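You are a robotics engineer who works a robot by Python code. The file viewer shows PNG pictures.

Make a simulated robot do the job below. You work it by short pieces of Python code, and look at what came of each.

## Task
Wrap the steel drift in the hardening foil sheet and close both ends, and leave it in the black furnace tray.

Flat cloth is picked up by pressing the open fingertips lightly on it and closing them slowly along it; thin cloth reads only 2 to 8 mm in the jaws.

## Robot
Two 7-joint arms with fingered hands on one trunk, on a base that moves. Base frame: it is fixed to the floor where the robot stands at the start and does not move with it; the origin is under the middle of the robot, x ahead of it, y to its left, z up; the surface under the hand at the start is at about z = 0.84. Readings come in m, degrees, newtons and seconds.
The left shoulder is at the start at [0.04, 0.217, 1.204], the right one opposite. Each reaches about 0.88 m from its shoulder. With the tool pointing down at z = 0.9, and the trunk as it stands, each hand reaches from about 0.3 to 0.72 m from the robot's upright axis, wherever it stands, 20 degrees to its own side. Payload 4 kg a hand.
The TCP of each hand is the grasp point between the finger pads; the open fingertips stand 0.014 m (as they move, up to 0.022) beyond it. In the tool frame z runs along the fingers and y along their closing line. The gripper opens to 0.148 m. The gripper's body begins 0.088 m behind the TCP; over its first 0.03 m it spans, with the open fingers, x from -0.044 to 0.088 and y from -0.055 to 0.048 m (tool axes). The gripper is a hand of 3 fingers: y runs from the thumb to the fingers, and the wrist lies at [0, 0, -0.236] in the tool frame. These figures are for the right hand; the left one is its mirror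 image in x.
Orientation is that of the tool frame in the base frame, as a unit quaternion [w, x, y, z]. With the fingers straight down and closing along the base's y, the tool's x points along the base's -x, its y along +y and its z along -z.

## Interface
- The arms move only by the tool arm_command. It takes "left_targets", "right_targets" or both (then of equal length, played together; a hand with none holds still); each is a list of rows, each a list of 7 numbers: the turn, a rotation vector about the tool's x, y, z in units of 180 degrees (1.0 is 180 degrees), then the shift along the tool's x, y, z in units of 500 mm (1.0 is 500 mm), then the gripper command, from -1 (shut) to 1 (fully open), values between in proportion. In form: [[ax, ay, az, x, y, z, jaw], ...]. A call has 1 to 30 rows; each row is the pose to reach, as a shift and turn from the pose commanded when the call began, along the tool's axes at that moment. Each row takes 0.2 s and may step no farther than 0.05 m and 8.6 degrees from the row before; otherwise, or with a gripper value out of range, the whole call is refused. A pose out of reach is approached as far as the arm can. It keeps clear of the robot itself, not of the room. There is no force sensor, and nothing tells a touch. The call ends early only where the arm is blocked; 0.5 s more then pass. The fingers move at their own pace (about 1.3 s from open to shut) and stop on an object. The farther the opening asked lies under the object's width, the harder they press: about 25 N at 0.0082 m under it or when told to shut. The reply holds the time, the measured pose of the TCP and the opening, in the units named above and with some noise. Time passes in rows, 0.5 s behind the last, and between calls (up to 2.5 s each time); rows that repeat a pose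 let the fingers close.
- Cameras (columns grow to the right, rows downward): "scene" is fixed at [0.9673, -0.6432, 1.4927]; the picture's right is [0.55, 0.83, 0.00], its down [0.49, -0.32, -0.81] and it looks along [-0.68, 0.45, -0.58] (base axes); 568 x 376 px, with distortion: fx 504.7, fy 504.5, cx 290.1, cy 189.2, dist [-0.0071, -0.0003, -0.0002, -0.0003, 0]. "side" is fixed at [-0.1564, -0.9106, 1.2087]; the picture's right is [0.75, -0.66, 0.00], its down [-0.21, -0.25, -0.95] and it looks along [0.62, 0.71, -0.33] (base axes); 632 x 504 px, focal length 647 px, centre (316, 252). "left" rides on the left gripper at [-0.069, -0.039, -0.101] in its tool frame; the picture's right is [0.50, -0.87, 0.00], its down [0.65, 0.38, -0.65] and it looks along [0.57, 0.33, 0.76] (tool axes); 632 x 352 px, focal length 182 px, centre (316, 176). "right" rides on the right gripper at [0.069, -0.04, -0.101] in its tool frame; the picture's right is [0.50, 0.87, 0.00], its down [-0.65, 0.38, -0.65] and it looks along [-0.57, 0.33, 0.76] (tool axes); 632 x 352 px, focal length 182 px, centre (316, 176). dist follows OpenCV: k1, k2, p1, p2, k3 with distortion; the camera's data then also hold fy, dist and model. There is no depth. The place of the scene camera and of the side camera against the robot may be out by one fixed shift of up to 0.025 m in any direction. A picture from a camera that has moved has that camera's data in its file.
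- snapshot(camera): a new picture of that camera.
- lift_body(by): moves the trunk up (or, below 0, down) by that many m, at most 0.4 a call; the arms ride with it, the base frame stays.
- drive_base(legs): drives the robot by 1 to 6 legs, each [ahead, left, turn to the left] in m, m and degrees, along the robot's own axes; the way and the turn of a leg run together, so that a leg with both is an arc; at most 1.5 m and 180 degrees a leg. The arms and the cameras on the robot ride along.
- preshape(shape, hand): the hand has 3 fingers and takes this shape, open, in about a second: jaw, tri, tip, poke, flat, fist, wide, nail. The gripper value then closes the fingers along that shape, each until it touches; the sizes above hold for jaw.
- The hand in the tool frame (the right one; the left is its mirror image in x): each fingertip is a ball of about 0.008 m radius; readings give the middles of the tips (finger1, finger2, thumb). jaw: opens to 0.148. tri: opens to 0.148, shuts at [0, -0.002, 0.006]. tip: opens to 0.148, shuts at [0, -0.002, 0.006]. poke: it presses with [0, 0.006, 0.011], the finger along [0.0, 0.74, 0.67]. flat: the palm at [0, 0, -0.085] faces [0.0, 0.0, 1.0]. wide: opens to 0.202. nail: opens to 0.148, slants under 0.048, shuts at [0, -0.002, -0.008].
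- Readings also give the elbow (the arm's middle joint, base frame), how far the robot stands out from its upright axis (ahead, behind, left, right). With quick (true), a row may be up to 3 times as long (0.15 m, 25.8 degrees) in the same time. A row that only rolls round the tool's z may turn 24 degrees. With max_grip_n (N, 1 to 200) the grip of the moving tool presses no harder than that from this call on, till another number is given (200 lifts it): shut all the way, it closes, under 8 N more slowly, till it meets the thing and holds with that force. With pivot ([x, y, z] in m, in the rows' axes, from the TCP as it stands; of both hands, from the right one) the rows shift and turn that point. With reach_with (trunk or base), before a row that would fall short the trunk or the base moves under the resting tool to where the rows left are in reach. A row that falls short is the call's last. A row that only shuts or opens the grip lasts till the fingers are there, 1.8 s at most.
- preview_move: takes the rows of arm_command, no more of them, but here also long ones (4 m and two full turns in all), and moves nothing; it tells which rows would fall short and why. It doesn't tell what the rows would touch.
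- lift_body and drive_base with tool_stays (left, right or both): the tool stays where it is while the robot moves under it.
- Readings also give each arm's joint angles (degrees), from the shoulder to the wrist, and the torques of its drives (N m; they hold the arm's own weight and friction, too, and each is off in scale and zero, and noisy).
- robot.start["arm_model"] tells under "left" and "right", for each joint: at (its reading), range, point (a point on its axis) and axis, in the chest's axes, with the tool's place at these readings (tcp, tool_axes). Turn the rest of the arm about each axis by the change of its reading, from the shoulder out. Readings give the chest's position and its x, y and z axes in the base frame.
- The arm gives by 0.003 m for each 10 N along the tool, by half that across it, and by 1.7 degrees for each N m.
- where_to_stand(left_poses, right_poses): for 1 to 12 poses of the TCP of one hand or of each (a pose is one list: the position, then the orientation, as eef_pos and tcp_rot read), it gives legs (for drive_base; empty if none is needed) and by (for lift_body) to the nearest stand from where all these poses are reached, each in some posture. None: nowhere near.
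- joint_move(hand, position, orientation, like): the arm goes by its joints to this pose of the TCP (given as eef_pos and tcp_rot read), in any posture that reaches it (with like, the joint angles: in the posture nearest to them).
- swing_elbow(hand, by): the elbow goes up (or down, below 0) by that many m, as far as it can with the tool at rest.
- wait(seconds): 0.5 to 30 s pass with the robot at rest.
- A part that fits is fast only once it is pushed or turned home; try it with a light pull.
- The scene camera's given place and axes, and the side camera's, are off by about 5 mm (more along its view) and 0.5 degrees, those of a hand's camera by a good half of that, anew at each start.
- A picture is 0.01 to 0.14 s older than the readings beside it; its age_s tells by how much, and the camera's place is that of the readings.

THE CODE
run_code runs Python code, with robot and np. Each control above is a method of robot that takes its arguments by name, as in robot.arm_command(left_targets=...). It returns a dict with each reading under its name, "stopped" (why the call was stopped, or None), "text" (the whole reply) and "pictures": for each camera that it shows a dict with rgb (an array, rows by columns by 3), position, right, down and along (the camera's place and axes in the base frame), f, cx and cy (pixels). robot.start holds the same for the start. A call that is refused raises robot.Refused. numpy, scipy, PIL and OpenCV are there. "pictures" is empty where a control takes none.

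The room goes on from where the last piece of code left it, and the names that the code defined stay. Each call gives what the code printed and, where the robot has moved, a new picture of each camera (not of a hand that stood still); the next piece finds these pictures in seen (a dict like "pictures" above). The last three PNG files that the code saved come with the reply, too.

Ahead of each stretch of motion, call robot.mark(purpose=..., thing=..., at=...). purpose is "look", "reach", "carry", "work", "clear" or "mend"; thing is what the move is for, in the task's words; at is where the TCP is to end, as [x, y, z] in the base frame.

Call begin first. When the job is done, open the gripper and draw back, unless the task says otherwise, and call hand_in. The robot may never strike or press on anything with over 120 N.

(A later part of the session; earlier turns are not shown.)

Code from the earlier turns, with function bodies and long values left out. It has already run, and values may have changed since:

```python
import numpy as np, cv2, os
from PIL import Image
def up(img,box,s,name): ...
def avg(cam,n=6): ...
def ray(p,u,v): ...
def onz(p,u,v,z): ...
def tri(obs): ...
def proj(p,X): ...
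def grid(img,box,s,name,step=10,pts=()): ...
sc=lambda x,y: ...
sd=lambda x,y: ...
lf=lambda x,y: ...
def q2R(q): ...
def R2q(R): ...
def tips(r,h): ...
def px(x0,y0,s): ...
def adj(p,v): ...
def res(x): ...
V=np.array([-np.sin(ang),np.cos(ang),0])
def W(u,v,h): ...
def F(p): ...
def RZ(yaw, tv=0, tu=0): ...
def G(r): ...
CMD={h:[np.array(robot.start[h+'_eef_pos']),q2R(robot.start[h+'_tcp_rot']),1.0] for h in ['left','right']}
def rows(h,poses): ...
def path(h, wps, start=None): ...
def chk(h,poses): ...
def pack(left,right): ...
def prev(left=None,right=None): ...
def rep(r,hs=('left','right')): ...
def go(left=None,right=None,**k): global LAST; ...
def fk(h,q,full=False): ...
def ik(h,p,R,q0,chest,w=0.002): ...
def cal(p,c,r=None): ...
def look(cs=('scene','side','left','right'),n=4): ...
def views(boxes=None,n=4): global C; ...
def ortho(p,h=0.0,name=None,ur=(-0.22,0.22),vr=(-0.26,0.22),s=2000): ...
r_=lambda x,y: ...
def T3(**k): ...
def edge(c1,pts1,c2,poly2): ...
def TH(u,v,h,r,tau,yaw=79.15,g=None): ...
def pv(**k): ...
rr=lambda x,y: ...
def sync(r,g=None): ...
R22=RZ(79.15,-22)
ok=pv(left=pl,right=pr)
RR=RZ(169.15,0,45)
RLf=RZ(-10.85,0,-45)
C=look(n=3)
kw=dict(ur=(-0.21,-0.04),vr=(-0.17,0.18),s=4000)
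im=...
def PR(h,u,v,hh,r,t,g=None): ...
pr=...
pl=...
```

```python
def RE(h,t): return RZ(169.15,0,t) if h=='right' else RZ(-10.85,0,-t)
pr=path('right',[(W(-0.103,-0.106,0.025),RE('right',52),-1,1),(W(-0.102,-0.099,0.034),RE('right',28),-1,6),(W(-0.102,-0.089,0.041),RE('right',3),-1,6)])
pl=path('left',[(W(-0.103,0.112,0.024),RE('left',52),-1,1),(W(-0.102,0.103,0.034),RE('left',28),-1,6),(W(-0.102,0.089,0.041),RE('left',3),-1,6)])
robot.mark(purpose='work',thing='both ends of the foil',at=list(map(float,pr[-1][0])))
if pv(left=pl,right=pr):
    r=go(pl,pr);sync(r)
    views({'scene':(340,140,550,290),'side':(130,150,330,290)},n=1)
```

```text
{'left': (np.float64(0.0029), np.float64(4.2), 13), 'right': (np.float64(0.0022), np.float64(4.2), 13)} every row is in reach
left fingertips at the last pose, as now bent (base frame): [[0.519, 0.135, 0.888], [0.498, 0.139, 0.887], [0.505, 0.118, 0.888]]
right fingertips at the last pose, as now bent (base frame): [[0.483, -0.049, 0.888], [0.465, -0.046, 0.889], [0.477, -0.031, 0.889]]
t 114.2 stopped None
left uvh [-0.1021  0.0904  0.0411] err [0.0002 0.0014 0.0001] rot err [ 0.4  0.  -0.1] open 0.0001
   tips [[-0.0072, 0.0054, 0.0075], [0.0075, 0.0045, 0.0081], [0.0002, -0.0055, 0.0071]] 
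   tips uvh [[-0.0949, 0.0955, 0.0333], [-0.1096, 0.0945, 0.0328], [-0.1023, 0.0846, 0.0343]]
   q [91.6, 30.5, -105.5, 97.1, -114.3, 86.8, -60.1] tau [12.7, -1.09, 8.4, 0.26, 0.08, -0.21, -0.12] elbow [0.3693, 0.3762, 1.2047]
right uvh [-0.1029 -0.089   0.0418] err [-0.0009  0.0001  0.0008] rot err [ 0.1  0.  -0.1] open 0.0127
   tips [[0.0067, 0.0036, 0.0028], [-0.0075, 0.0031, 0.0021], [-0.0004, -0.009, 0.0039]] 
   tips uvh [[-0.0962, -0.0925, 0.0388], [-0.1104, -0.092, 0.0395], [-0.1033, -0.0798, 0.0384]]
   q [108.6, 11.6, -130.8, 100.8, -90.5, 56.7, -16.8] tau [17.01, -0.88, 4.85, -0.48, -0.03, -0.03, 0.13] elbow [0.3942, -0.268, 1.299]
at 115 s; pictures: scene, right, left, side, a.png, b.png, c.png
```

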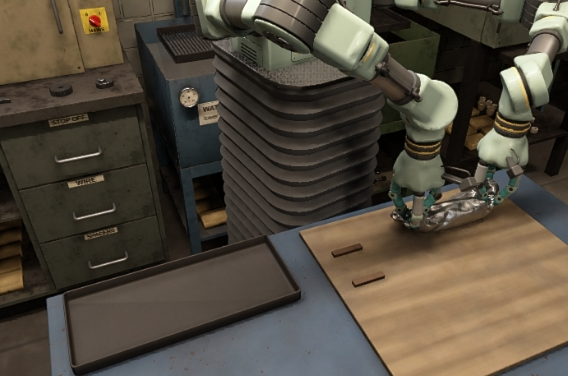

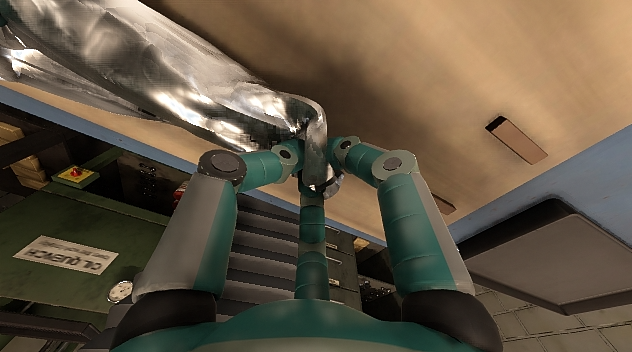

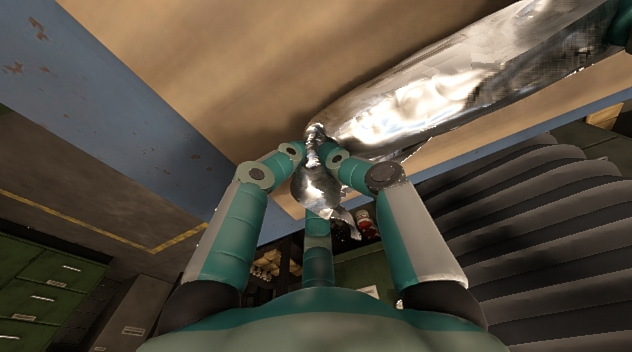

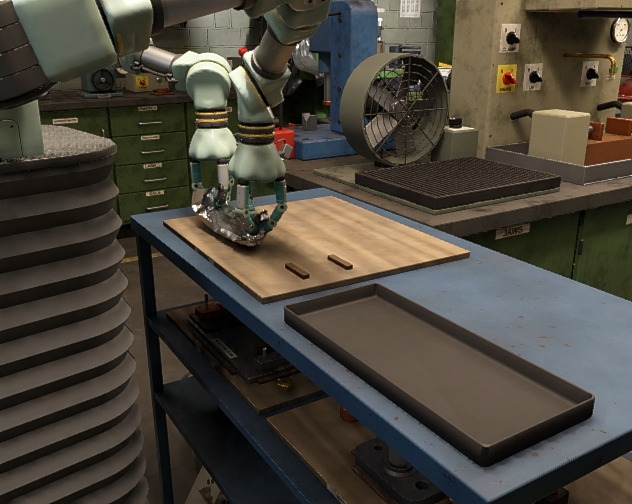

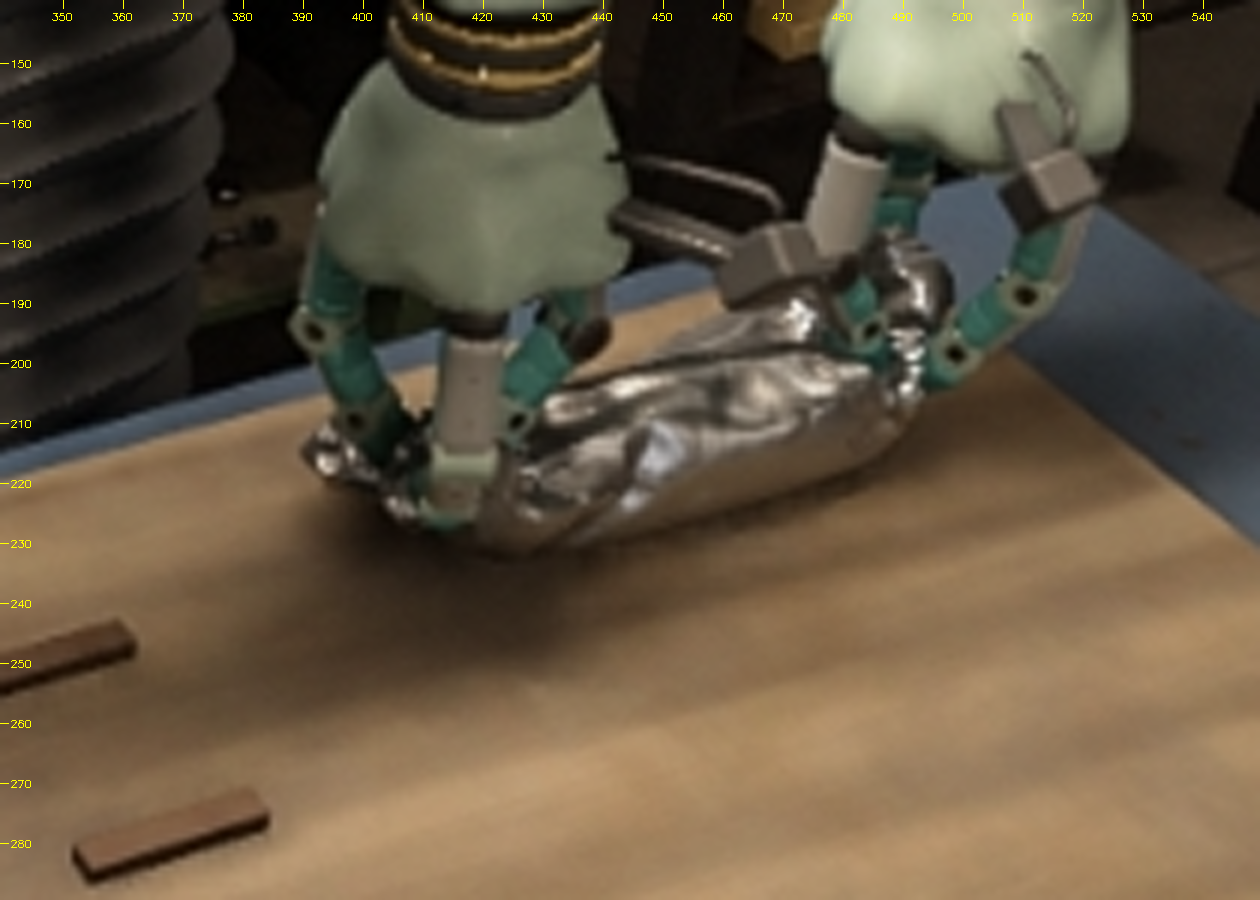

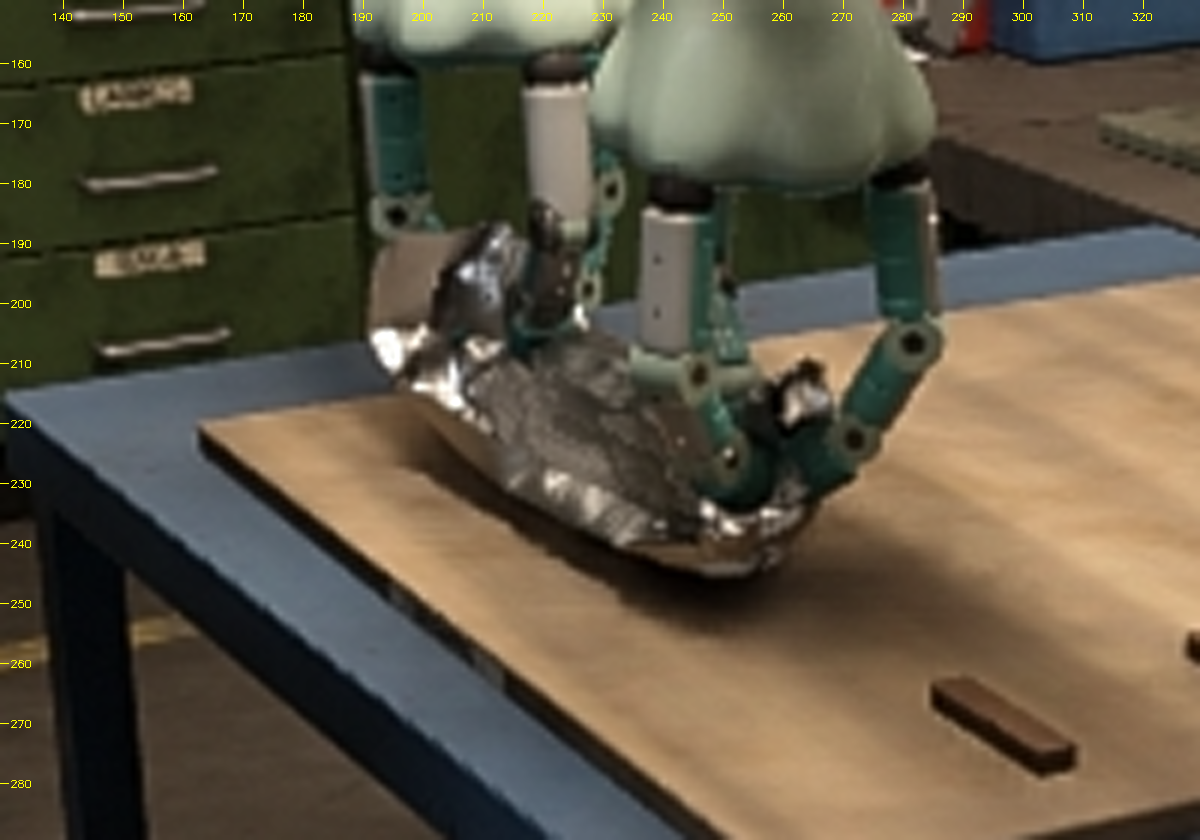

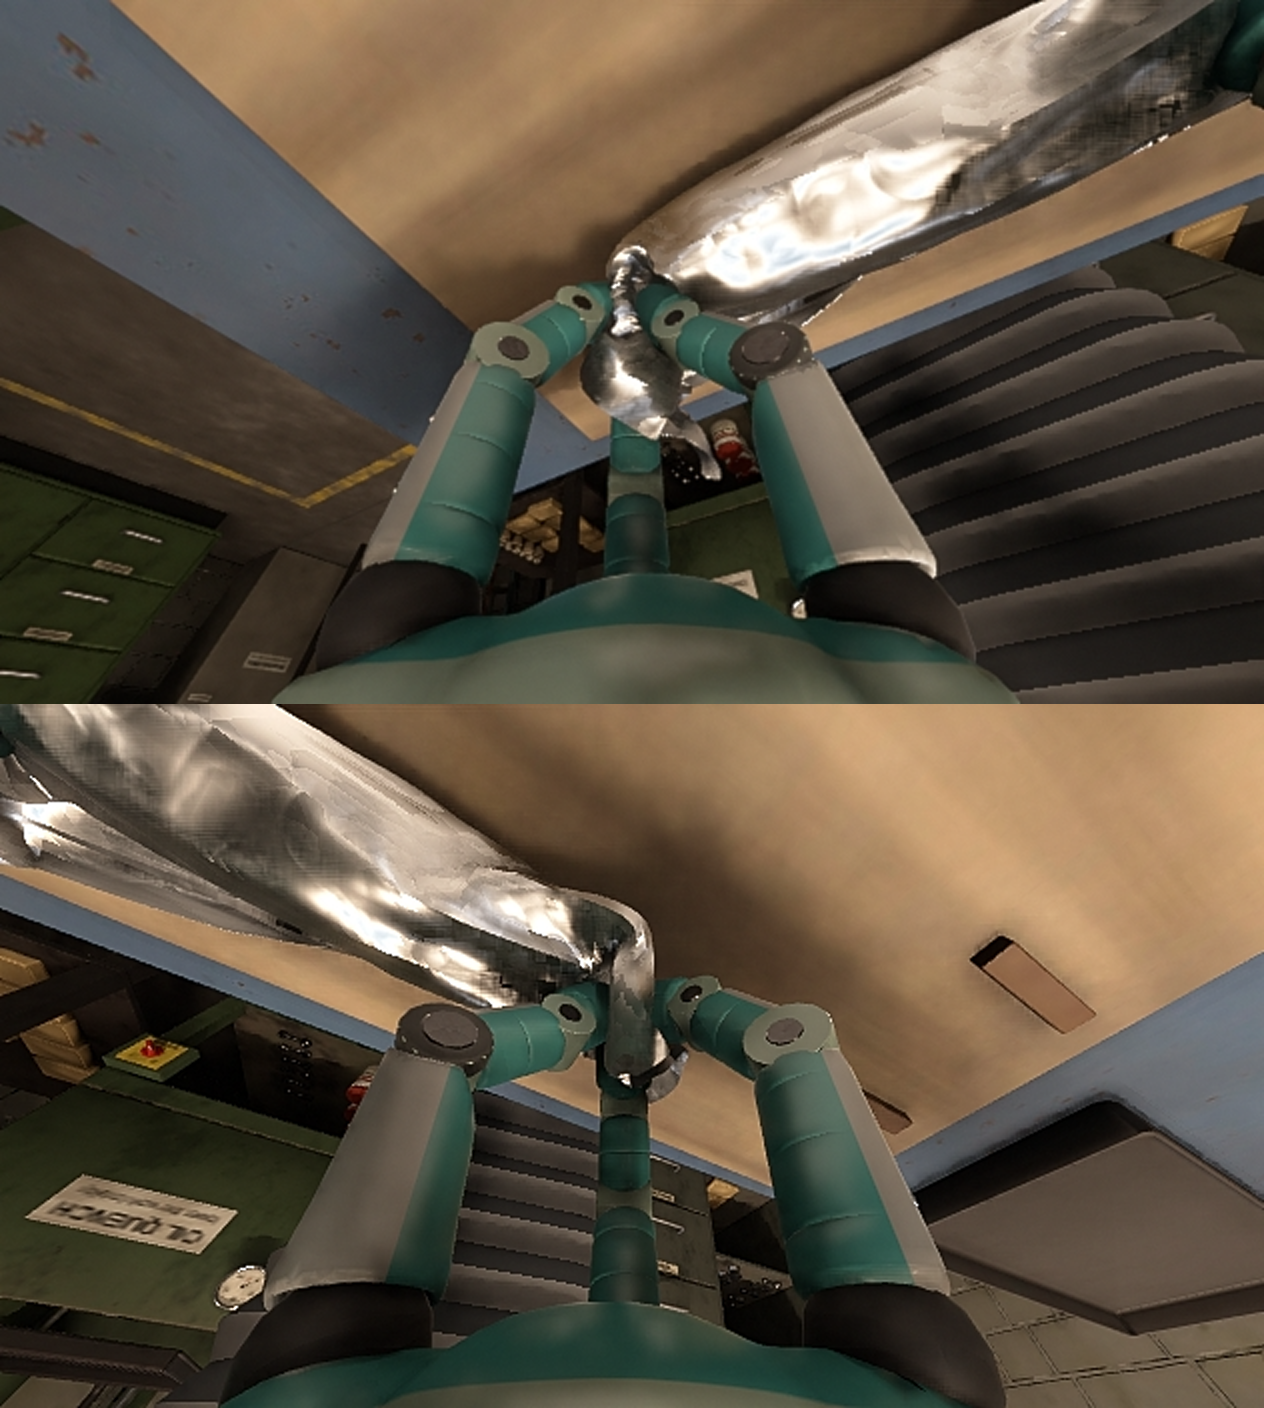

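```python
def out(h,s):
    return path(h,[(W(-0.102,s*0.090,0.043),RE(h,10),G(0.02),2),(W(-0.102,s*0.093,0.047),RE(h,22),G(0.04),2),(W(-0.104,s*0.102,0.054),RE(h,34),G(0.062),3),(W(-0.104,s*0.128,0.088),RE(h,34),G(0.058),3),(W(-0.104,s*0.152,0.072),RE(h,28),G(0.012),5)])
pr=out('right',-1);pl=out('left',1)
robot.mark(purpose='reach',thing='both ends of the foil',at=list(map(float,pr[-1][0])))
if pv(left=pl,right=pr):
    r=go(pl,pr);sync(r)
    views({'scene':(340,140,550,290),'side':(130,150,330,290)},n=2)
```

```text
{'left': (np.float64(0.0185), np.float64(6.0), 15), 'right': (np.float64(0.0185), np.float64(6.0), 15)} every row is in reach
left fingertips at the last pose, as now bent (base frame): [[0.525, 0.193, 0.914], [0.511, 0.195, 0.914], [0.516, 0.185, 0.92]]
right fingertips at the last pose, as now bent (base frame): [[0.467, -0.108, 0.92], [0.454, -0.105, 0.92], [0.463, -0.095, 0.925]]
t 119.5 stopped None
left uvh [-0.1038  0.1531  0.0727] err [0.0004 0.0011 0.0007] rot err [ 0.1 -0.3 -0.3] open 0.0076
   tips [[-0.0101, 0.0057, 0.0063], [0.0098, 0.0063, 0.006], [0.0001, -0.0116, 0.006]] 
   tips uvh [[-0.0937, 0.1552, 0.0645], [-0.1136, 0.1559, 0.0644], [-0.104, 0.1401, 0.0728]]
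   q [83.8, 47.4, -92.2, 89.2, -92.8, 82.2, -88.6] tau [12.1, 1.76, 8.79, 1.34, 0.31, -0.06, -0.17] elbow [0.3071, 0.4655, 1.1697]
right uvh [-0.1031 -0.1515  0.0728] err [0.001  0.0003 0.0008] rot err [ 0.1 -0.  -0. ] open 0.0096
   tips [[0.0099, 0.0056, 0.0051], [-0.0092, 0.0055, 0.0049], [0.0006, -0.0118, 0.0064]] 
   tips uvh [[-0.0932, -0.154, 0.0657], [-0.1123, -0.154, 0.0659], [-0.1025, -0.1381, 0.0727]]
   q [105.9, 40.7, -125.7, 115.6, -93.4, 40.0, -23.1] tau [14.48, -2.89, 6.49, 0.2, 0.02, -0.39, 0.11] elbow [0.3251, -0.4351, 1.265]
at 120 s; pictures: scene, right, left, side, a.png, b.png, c.png
```

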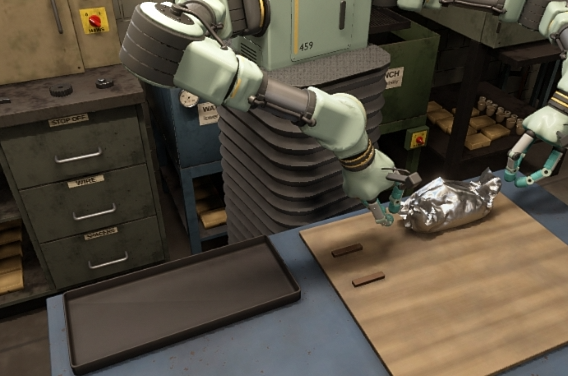

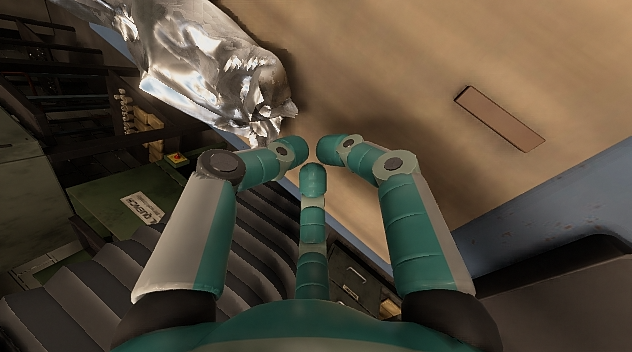

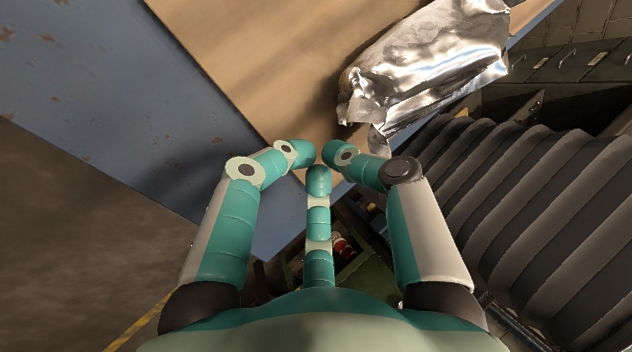

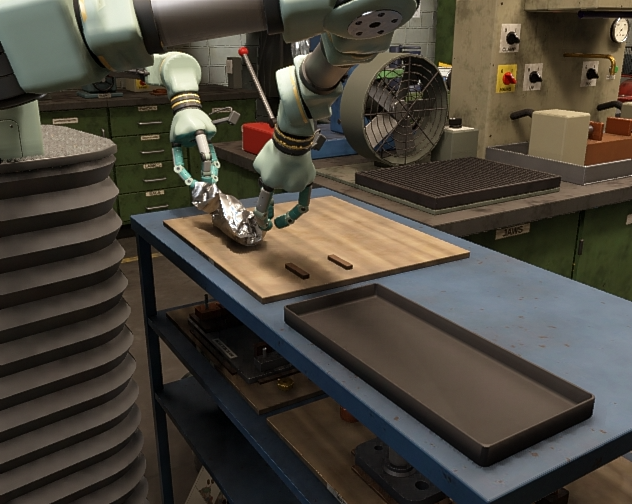

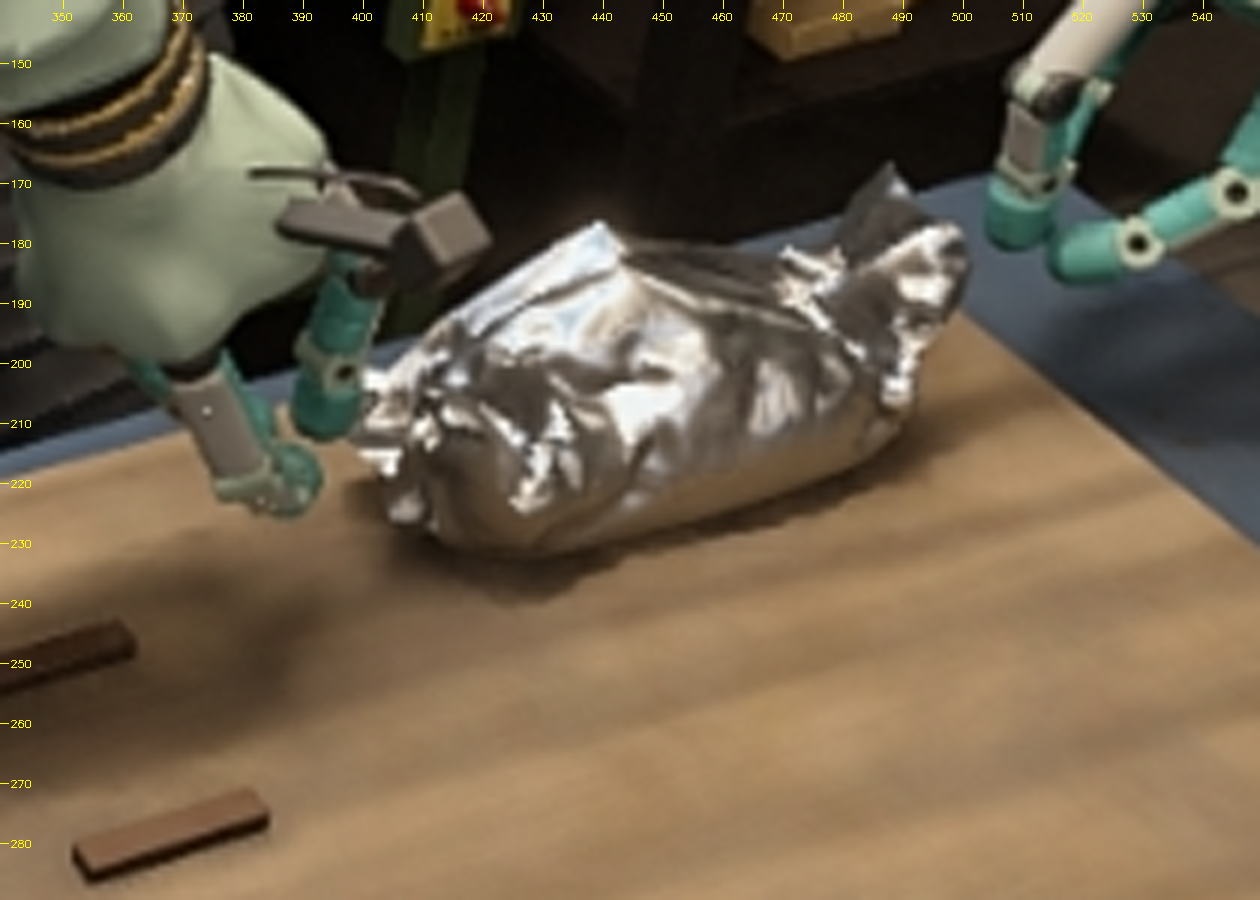

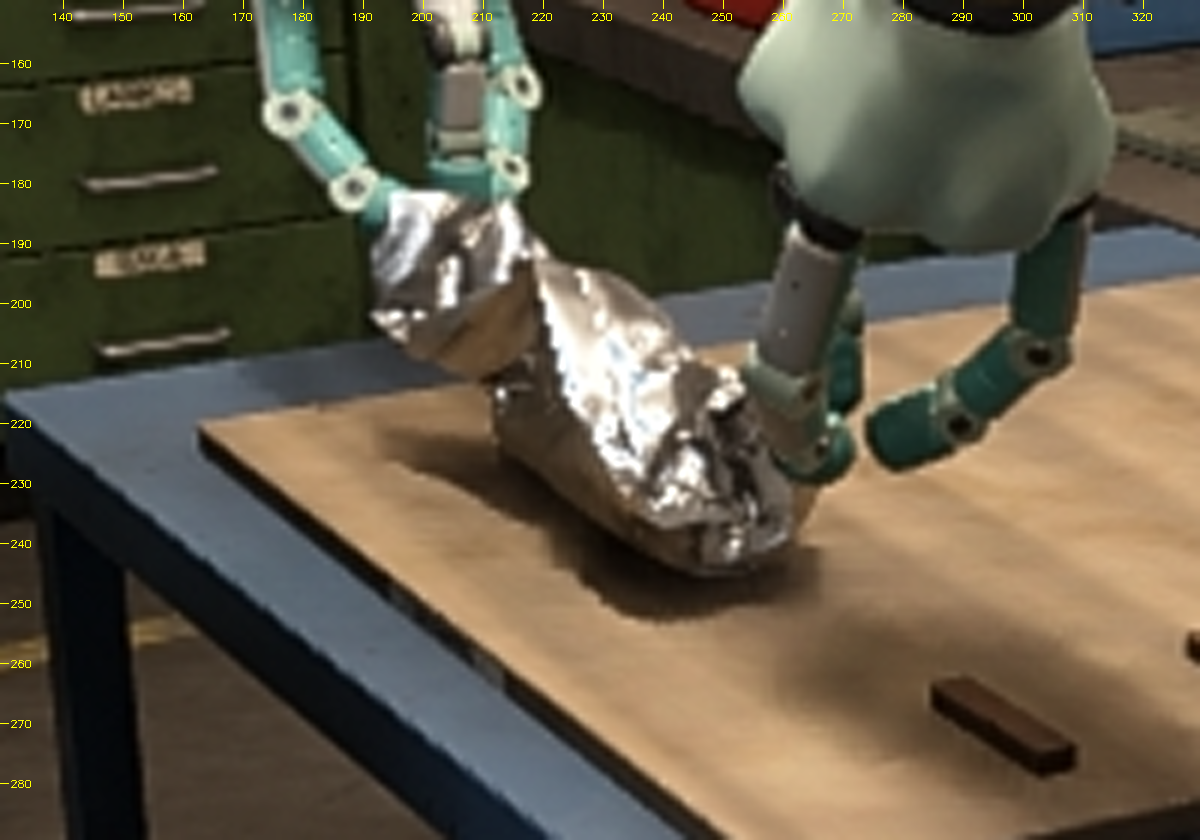

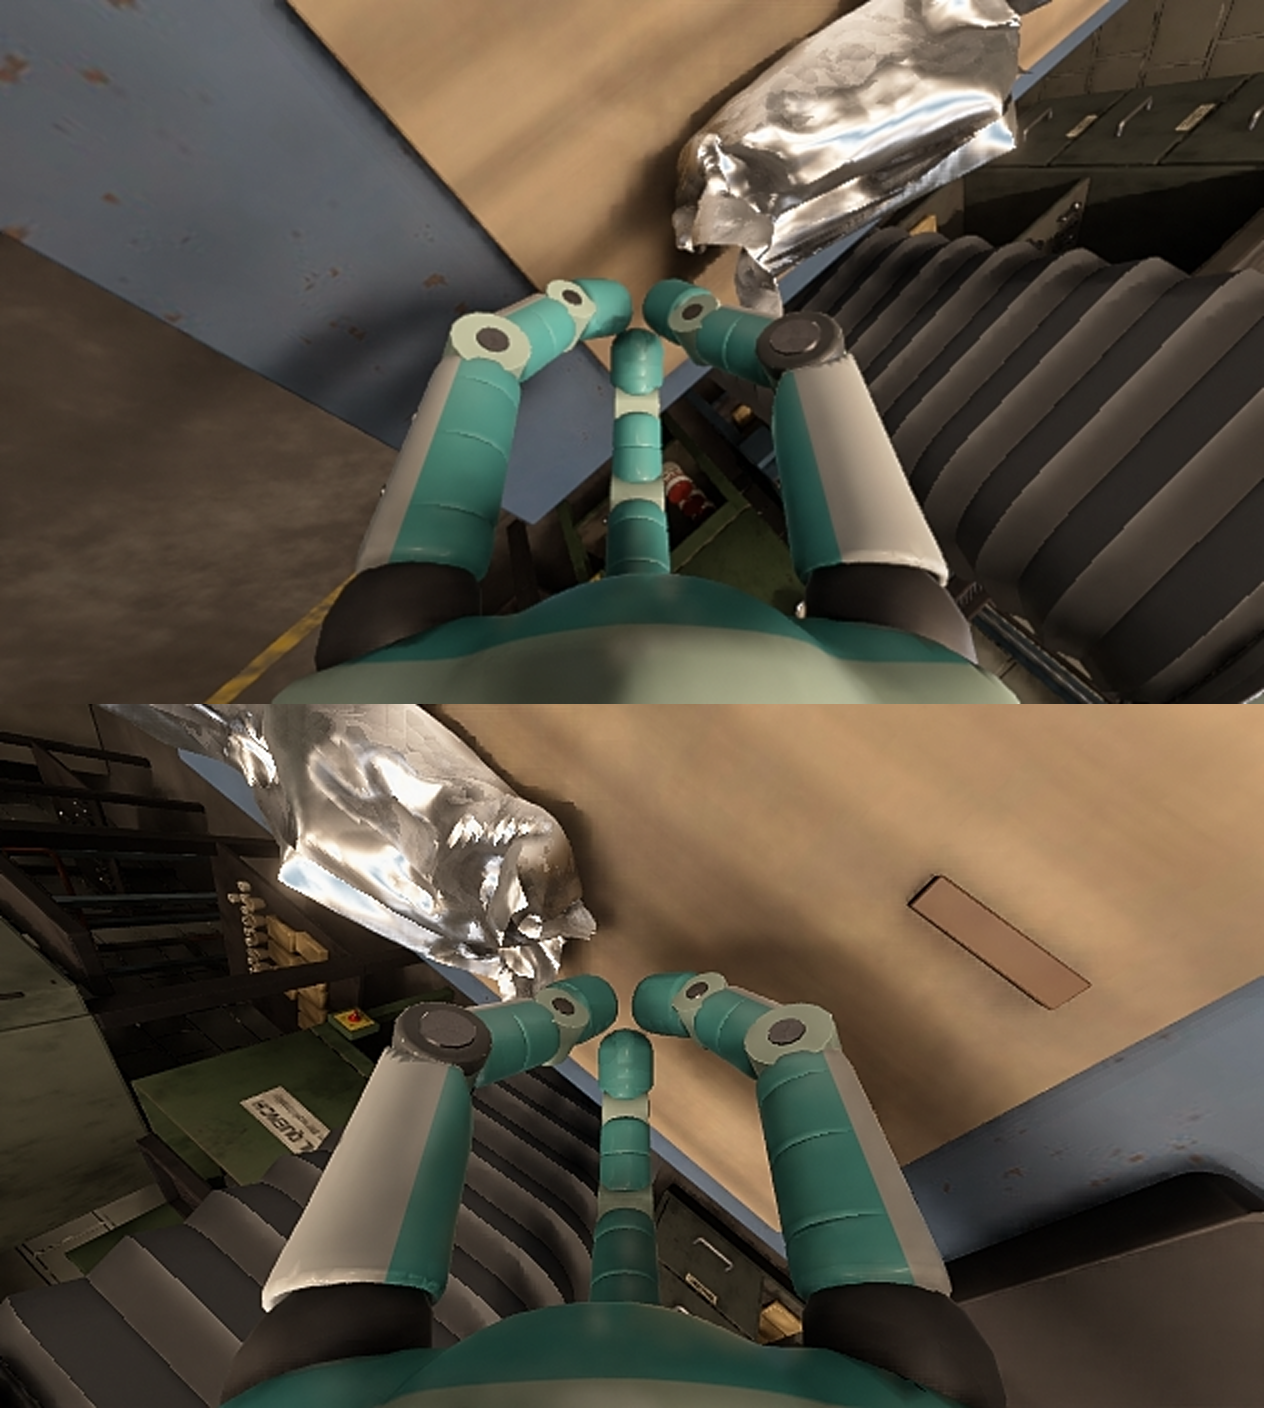

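```python
C=look(n=3)
print('peak',T3(scene=(602,225),side=(533,262),left=(1017,147),right=(279,880)))
print('L corner',T3(scene=(890,163),side=(392,192)))
print('L tuft top',T3(scene=(955,228),side=(500,200),left=(690,245)))
print('L flange',T3(scene=(785,250),side=(372,315)))
print('L neck',T3(scene=(895,385),left=(712,145)))
print('R tuft',T3(scene=(400,512),right=(594,925)),T3(scene=(450,415),right=(530,850)),T3(scene=(368,378),right=(508,990)))
kw=dict(ur=(-0.18,-0.05),vr=(-0.14,0.15),s=4000)
Image.fromarray(np.vstack([ortho(C[c],0.04,**kw) for c in ('scene','left','right')])).save('d.png')
im=np.hstack([cv2.resize(C['left']['rgb'][0:170,320:530],None,fx=4.5,fy=4.5,interpolation=cv2.INTER_CUBIC),cv2.resize(C['right']['rgb'][0:170,110:320],None,fx=4.5,fy=4.5,interpolation=cv2.INTER_CUBIC)]);Image.fromarray(im).save('e.png')
grid(C['side']['rgb'],(180,170,290,260),12,'f.png',10)
```

```text
peak (array([-0.1385, -0.0124,  0.0887]), [0.0001, 0.0012, 0.0003, 0.0012])
L corner (array([-0.1383,  0.1057,  0.0845]), [0.0009, 0.0009])
L tuft top (array([-0.099 ,  0.1131,  0.0734]), [0.0095, 0.0032, 0.0105])
L flange (array([-0.1535,  0.0842,  0.0481]), [0.0039, 0.0039])
L neck (array([-0.0809,  0.075 ,  0.0363]), [0.0022, 0.0022])
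R tuft (array([-0.099 , -0.1053,  0.0273]), [0.0001, 0.0001]) (array([-0.0666, -0.1156,  0.0954]), [0.0041, 0.0041]) (array([-0.1482, -0.087 ,  0.0406]), [0.0008, 0.0008])
at 120 s; pictures: d.png, e.png, f.png
```

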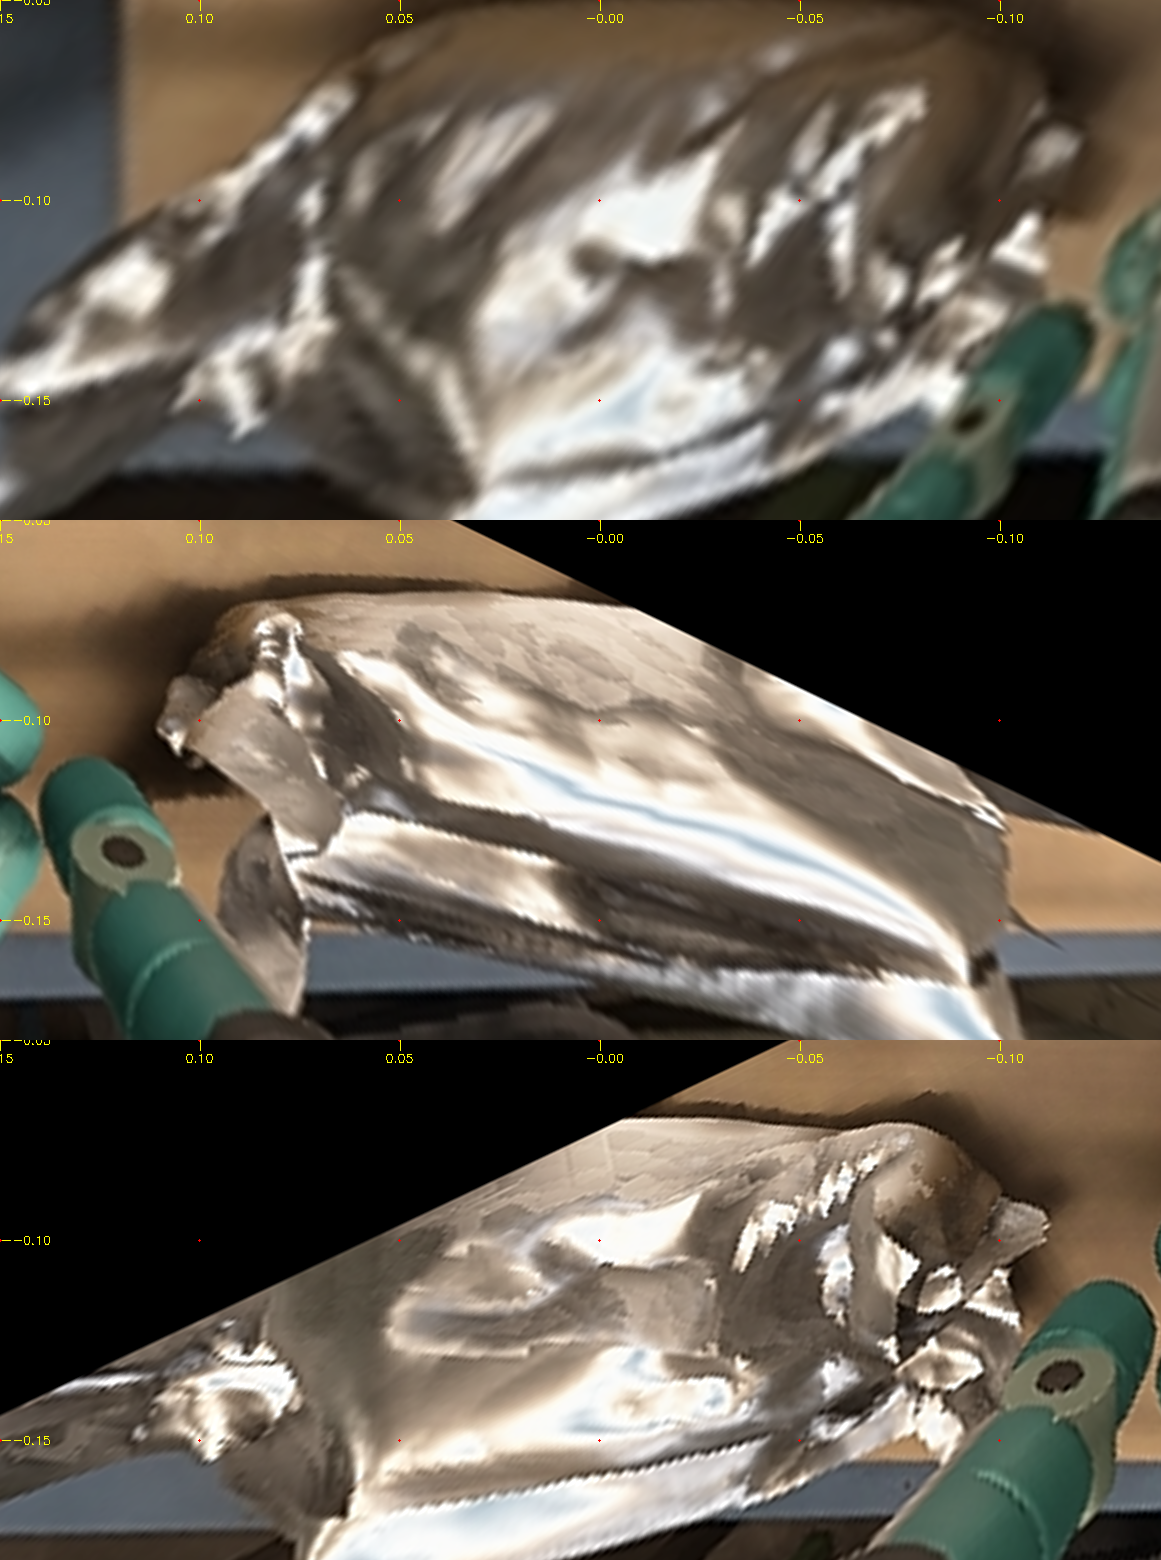

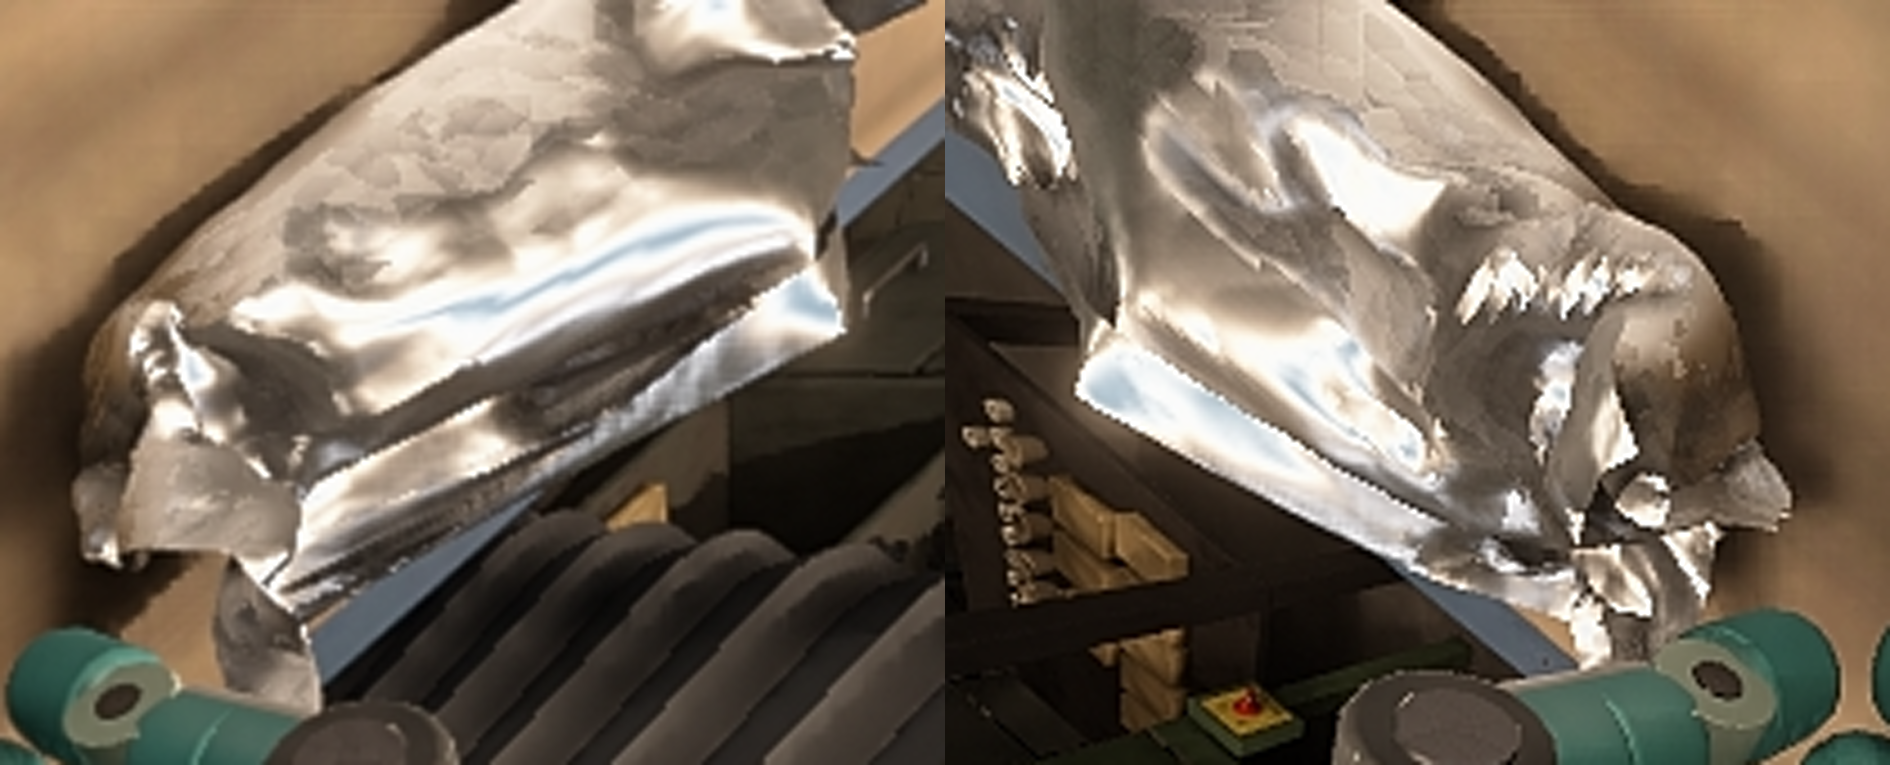

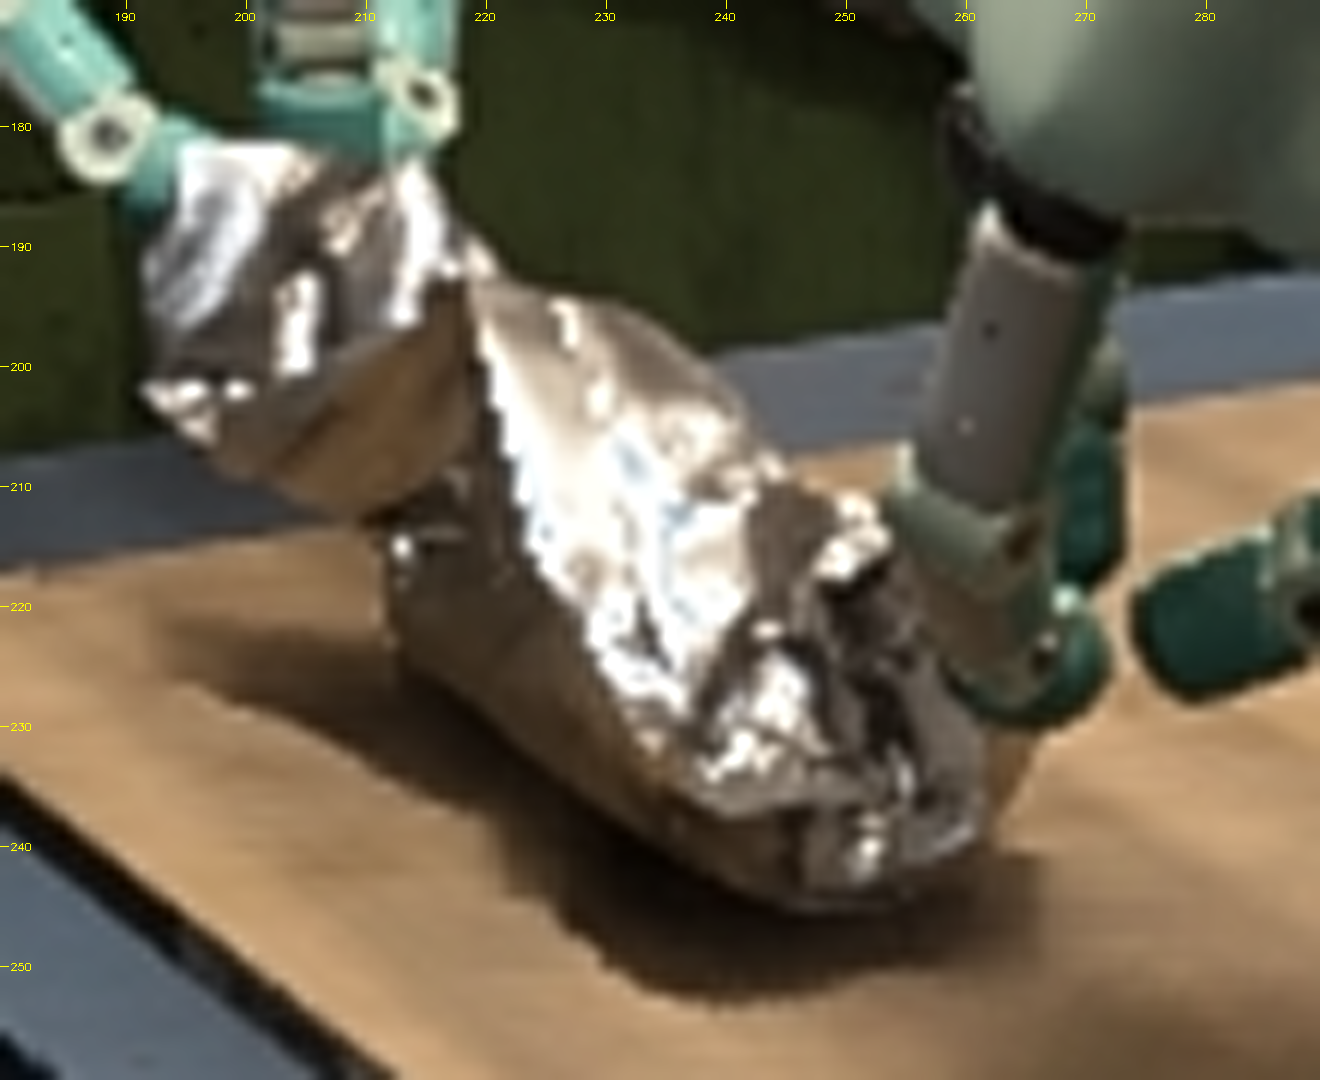

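```python
gs=G(0.0105)
pr=path('right',[(W(-0.112,-0.132,0.036),RE('right',28),gs,4),(W(-0.110,-0.104,0.040),RE('right',28),gs,4),(W(-0.108,-0.086,0.052),RE('right',26),gs,3),(W(-0.105,-0.062,0.053),RE('right',24),gs,3),(W(-0.104,-0.059,0.046),RE('right',24),gs,2)])
pl=path('left',[(W(-0.114,0.138,0.050),RE('left',28),gs,4),(W(-0.113,0.104,0.055),RE('left',28),gs,4),(W(-0.109,0.076,0.056),RE('left',26),gs,3),(W(-0.105,0.054,0.051),RE('left',24),gs,3),(W(-0.104,0.051,0.044),RE('left',24),gs,2)])
robot.mark(purpose='work',thing='both ends of the foil',at=list(map(float,pr[-1][0])))
if pv(left=pl,right=pr):
    r=go(pl,pr);sync(r)
    views({'scene':(340,140,550,290),'side':(130,150,330,290)},n=1)
```

```text
{'left': (np.float64(0.0098), np.float64(0.7), 16), 'right': (np.float64(0.0145), np.float64(0.7), 16)} every row is in reach
left fingertips at the last pose, as now bent (base frame): [[0.509, 0.095, 0.887], [0.49, 0.099, 0.887], [0.496, 0.081, 0.895]]
right fingertips at the last pose, as now bent (base frame): [[0.488, -0.018, 0.891], [0.468, -0.015, 0.891], [0.481, 0.0, 0.897]]
t 123.4 stopped None
left uvh [-0.1028  0.0518  0.0458] err [0.0013 0.0006 0.0018] rot err [-0.2 -0.2 -0.1] open 0.0056
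   tips [[-0.0087, 0.0052, 0.0054], [0.0087, 0.0054, 0.0061], [0.0001, -0.0113, 0.006]] 
   tips uvh [[-0.0941, 0.0543, 0.0388], [-0.1115, 0.0542, 0.038], [-0.103, 0.039, 0.0449]]
   q [82.8, 36.7, -94.8, 95.7, -100.8, 75.2, -67.6] tau [11.51, -0.06, 7.26, 0.64, 0.37, -0.35, -0.18] elbow [0.3484, 0.4072, 1.1588]
right uvh [-0.1045 -0.0576  0.0471] err [-0.0002  0.0015  0.0011] rot err [ 0.2 -0.2  0.1] open 0.0048
   tips [[0.0073, 0.0038, 0.0049], [-0.009, 0.005, 0.0065], [0.0002, -0.0097, 0.0062]] 
   tips uvh [[-0.0972, -0.059, 0.0411], [-0.1135, -0.0595, 0.0391], [-0.1043, -0.0462, 0.0454]]
   q [101.8, 23.6, -123.4, 106.8, -98.3, 41.0, -10.2] tau [14.3, -2.14, 5.73, 0.06, -0.12, -0.43, 0.14] elbow [0.3806, -0.3428, 1.2532]
at 123 s; pictures: scene, right, left, side, a.png, b.png, c.png
```

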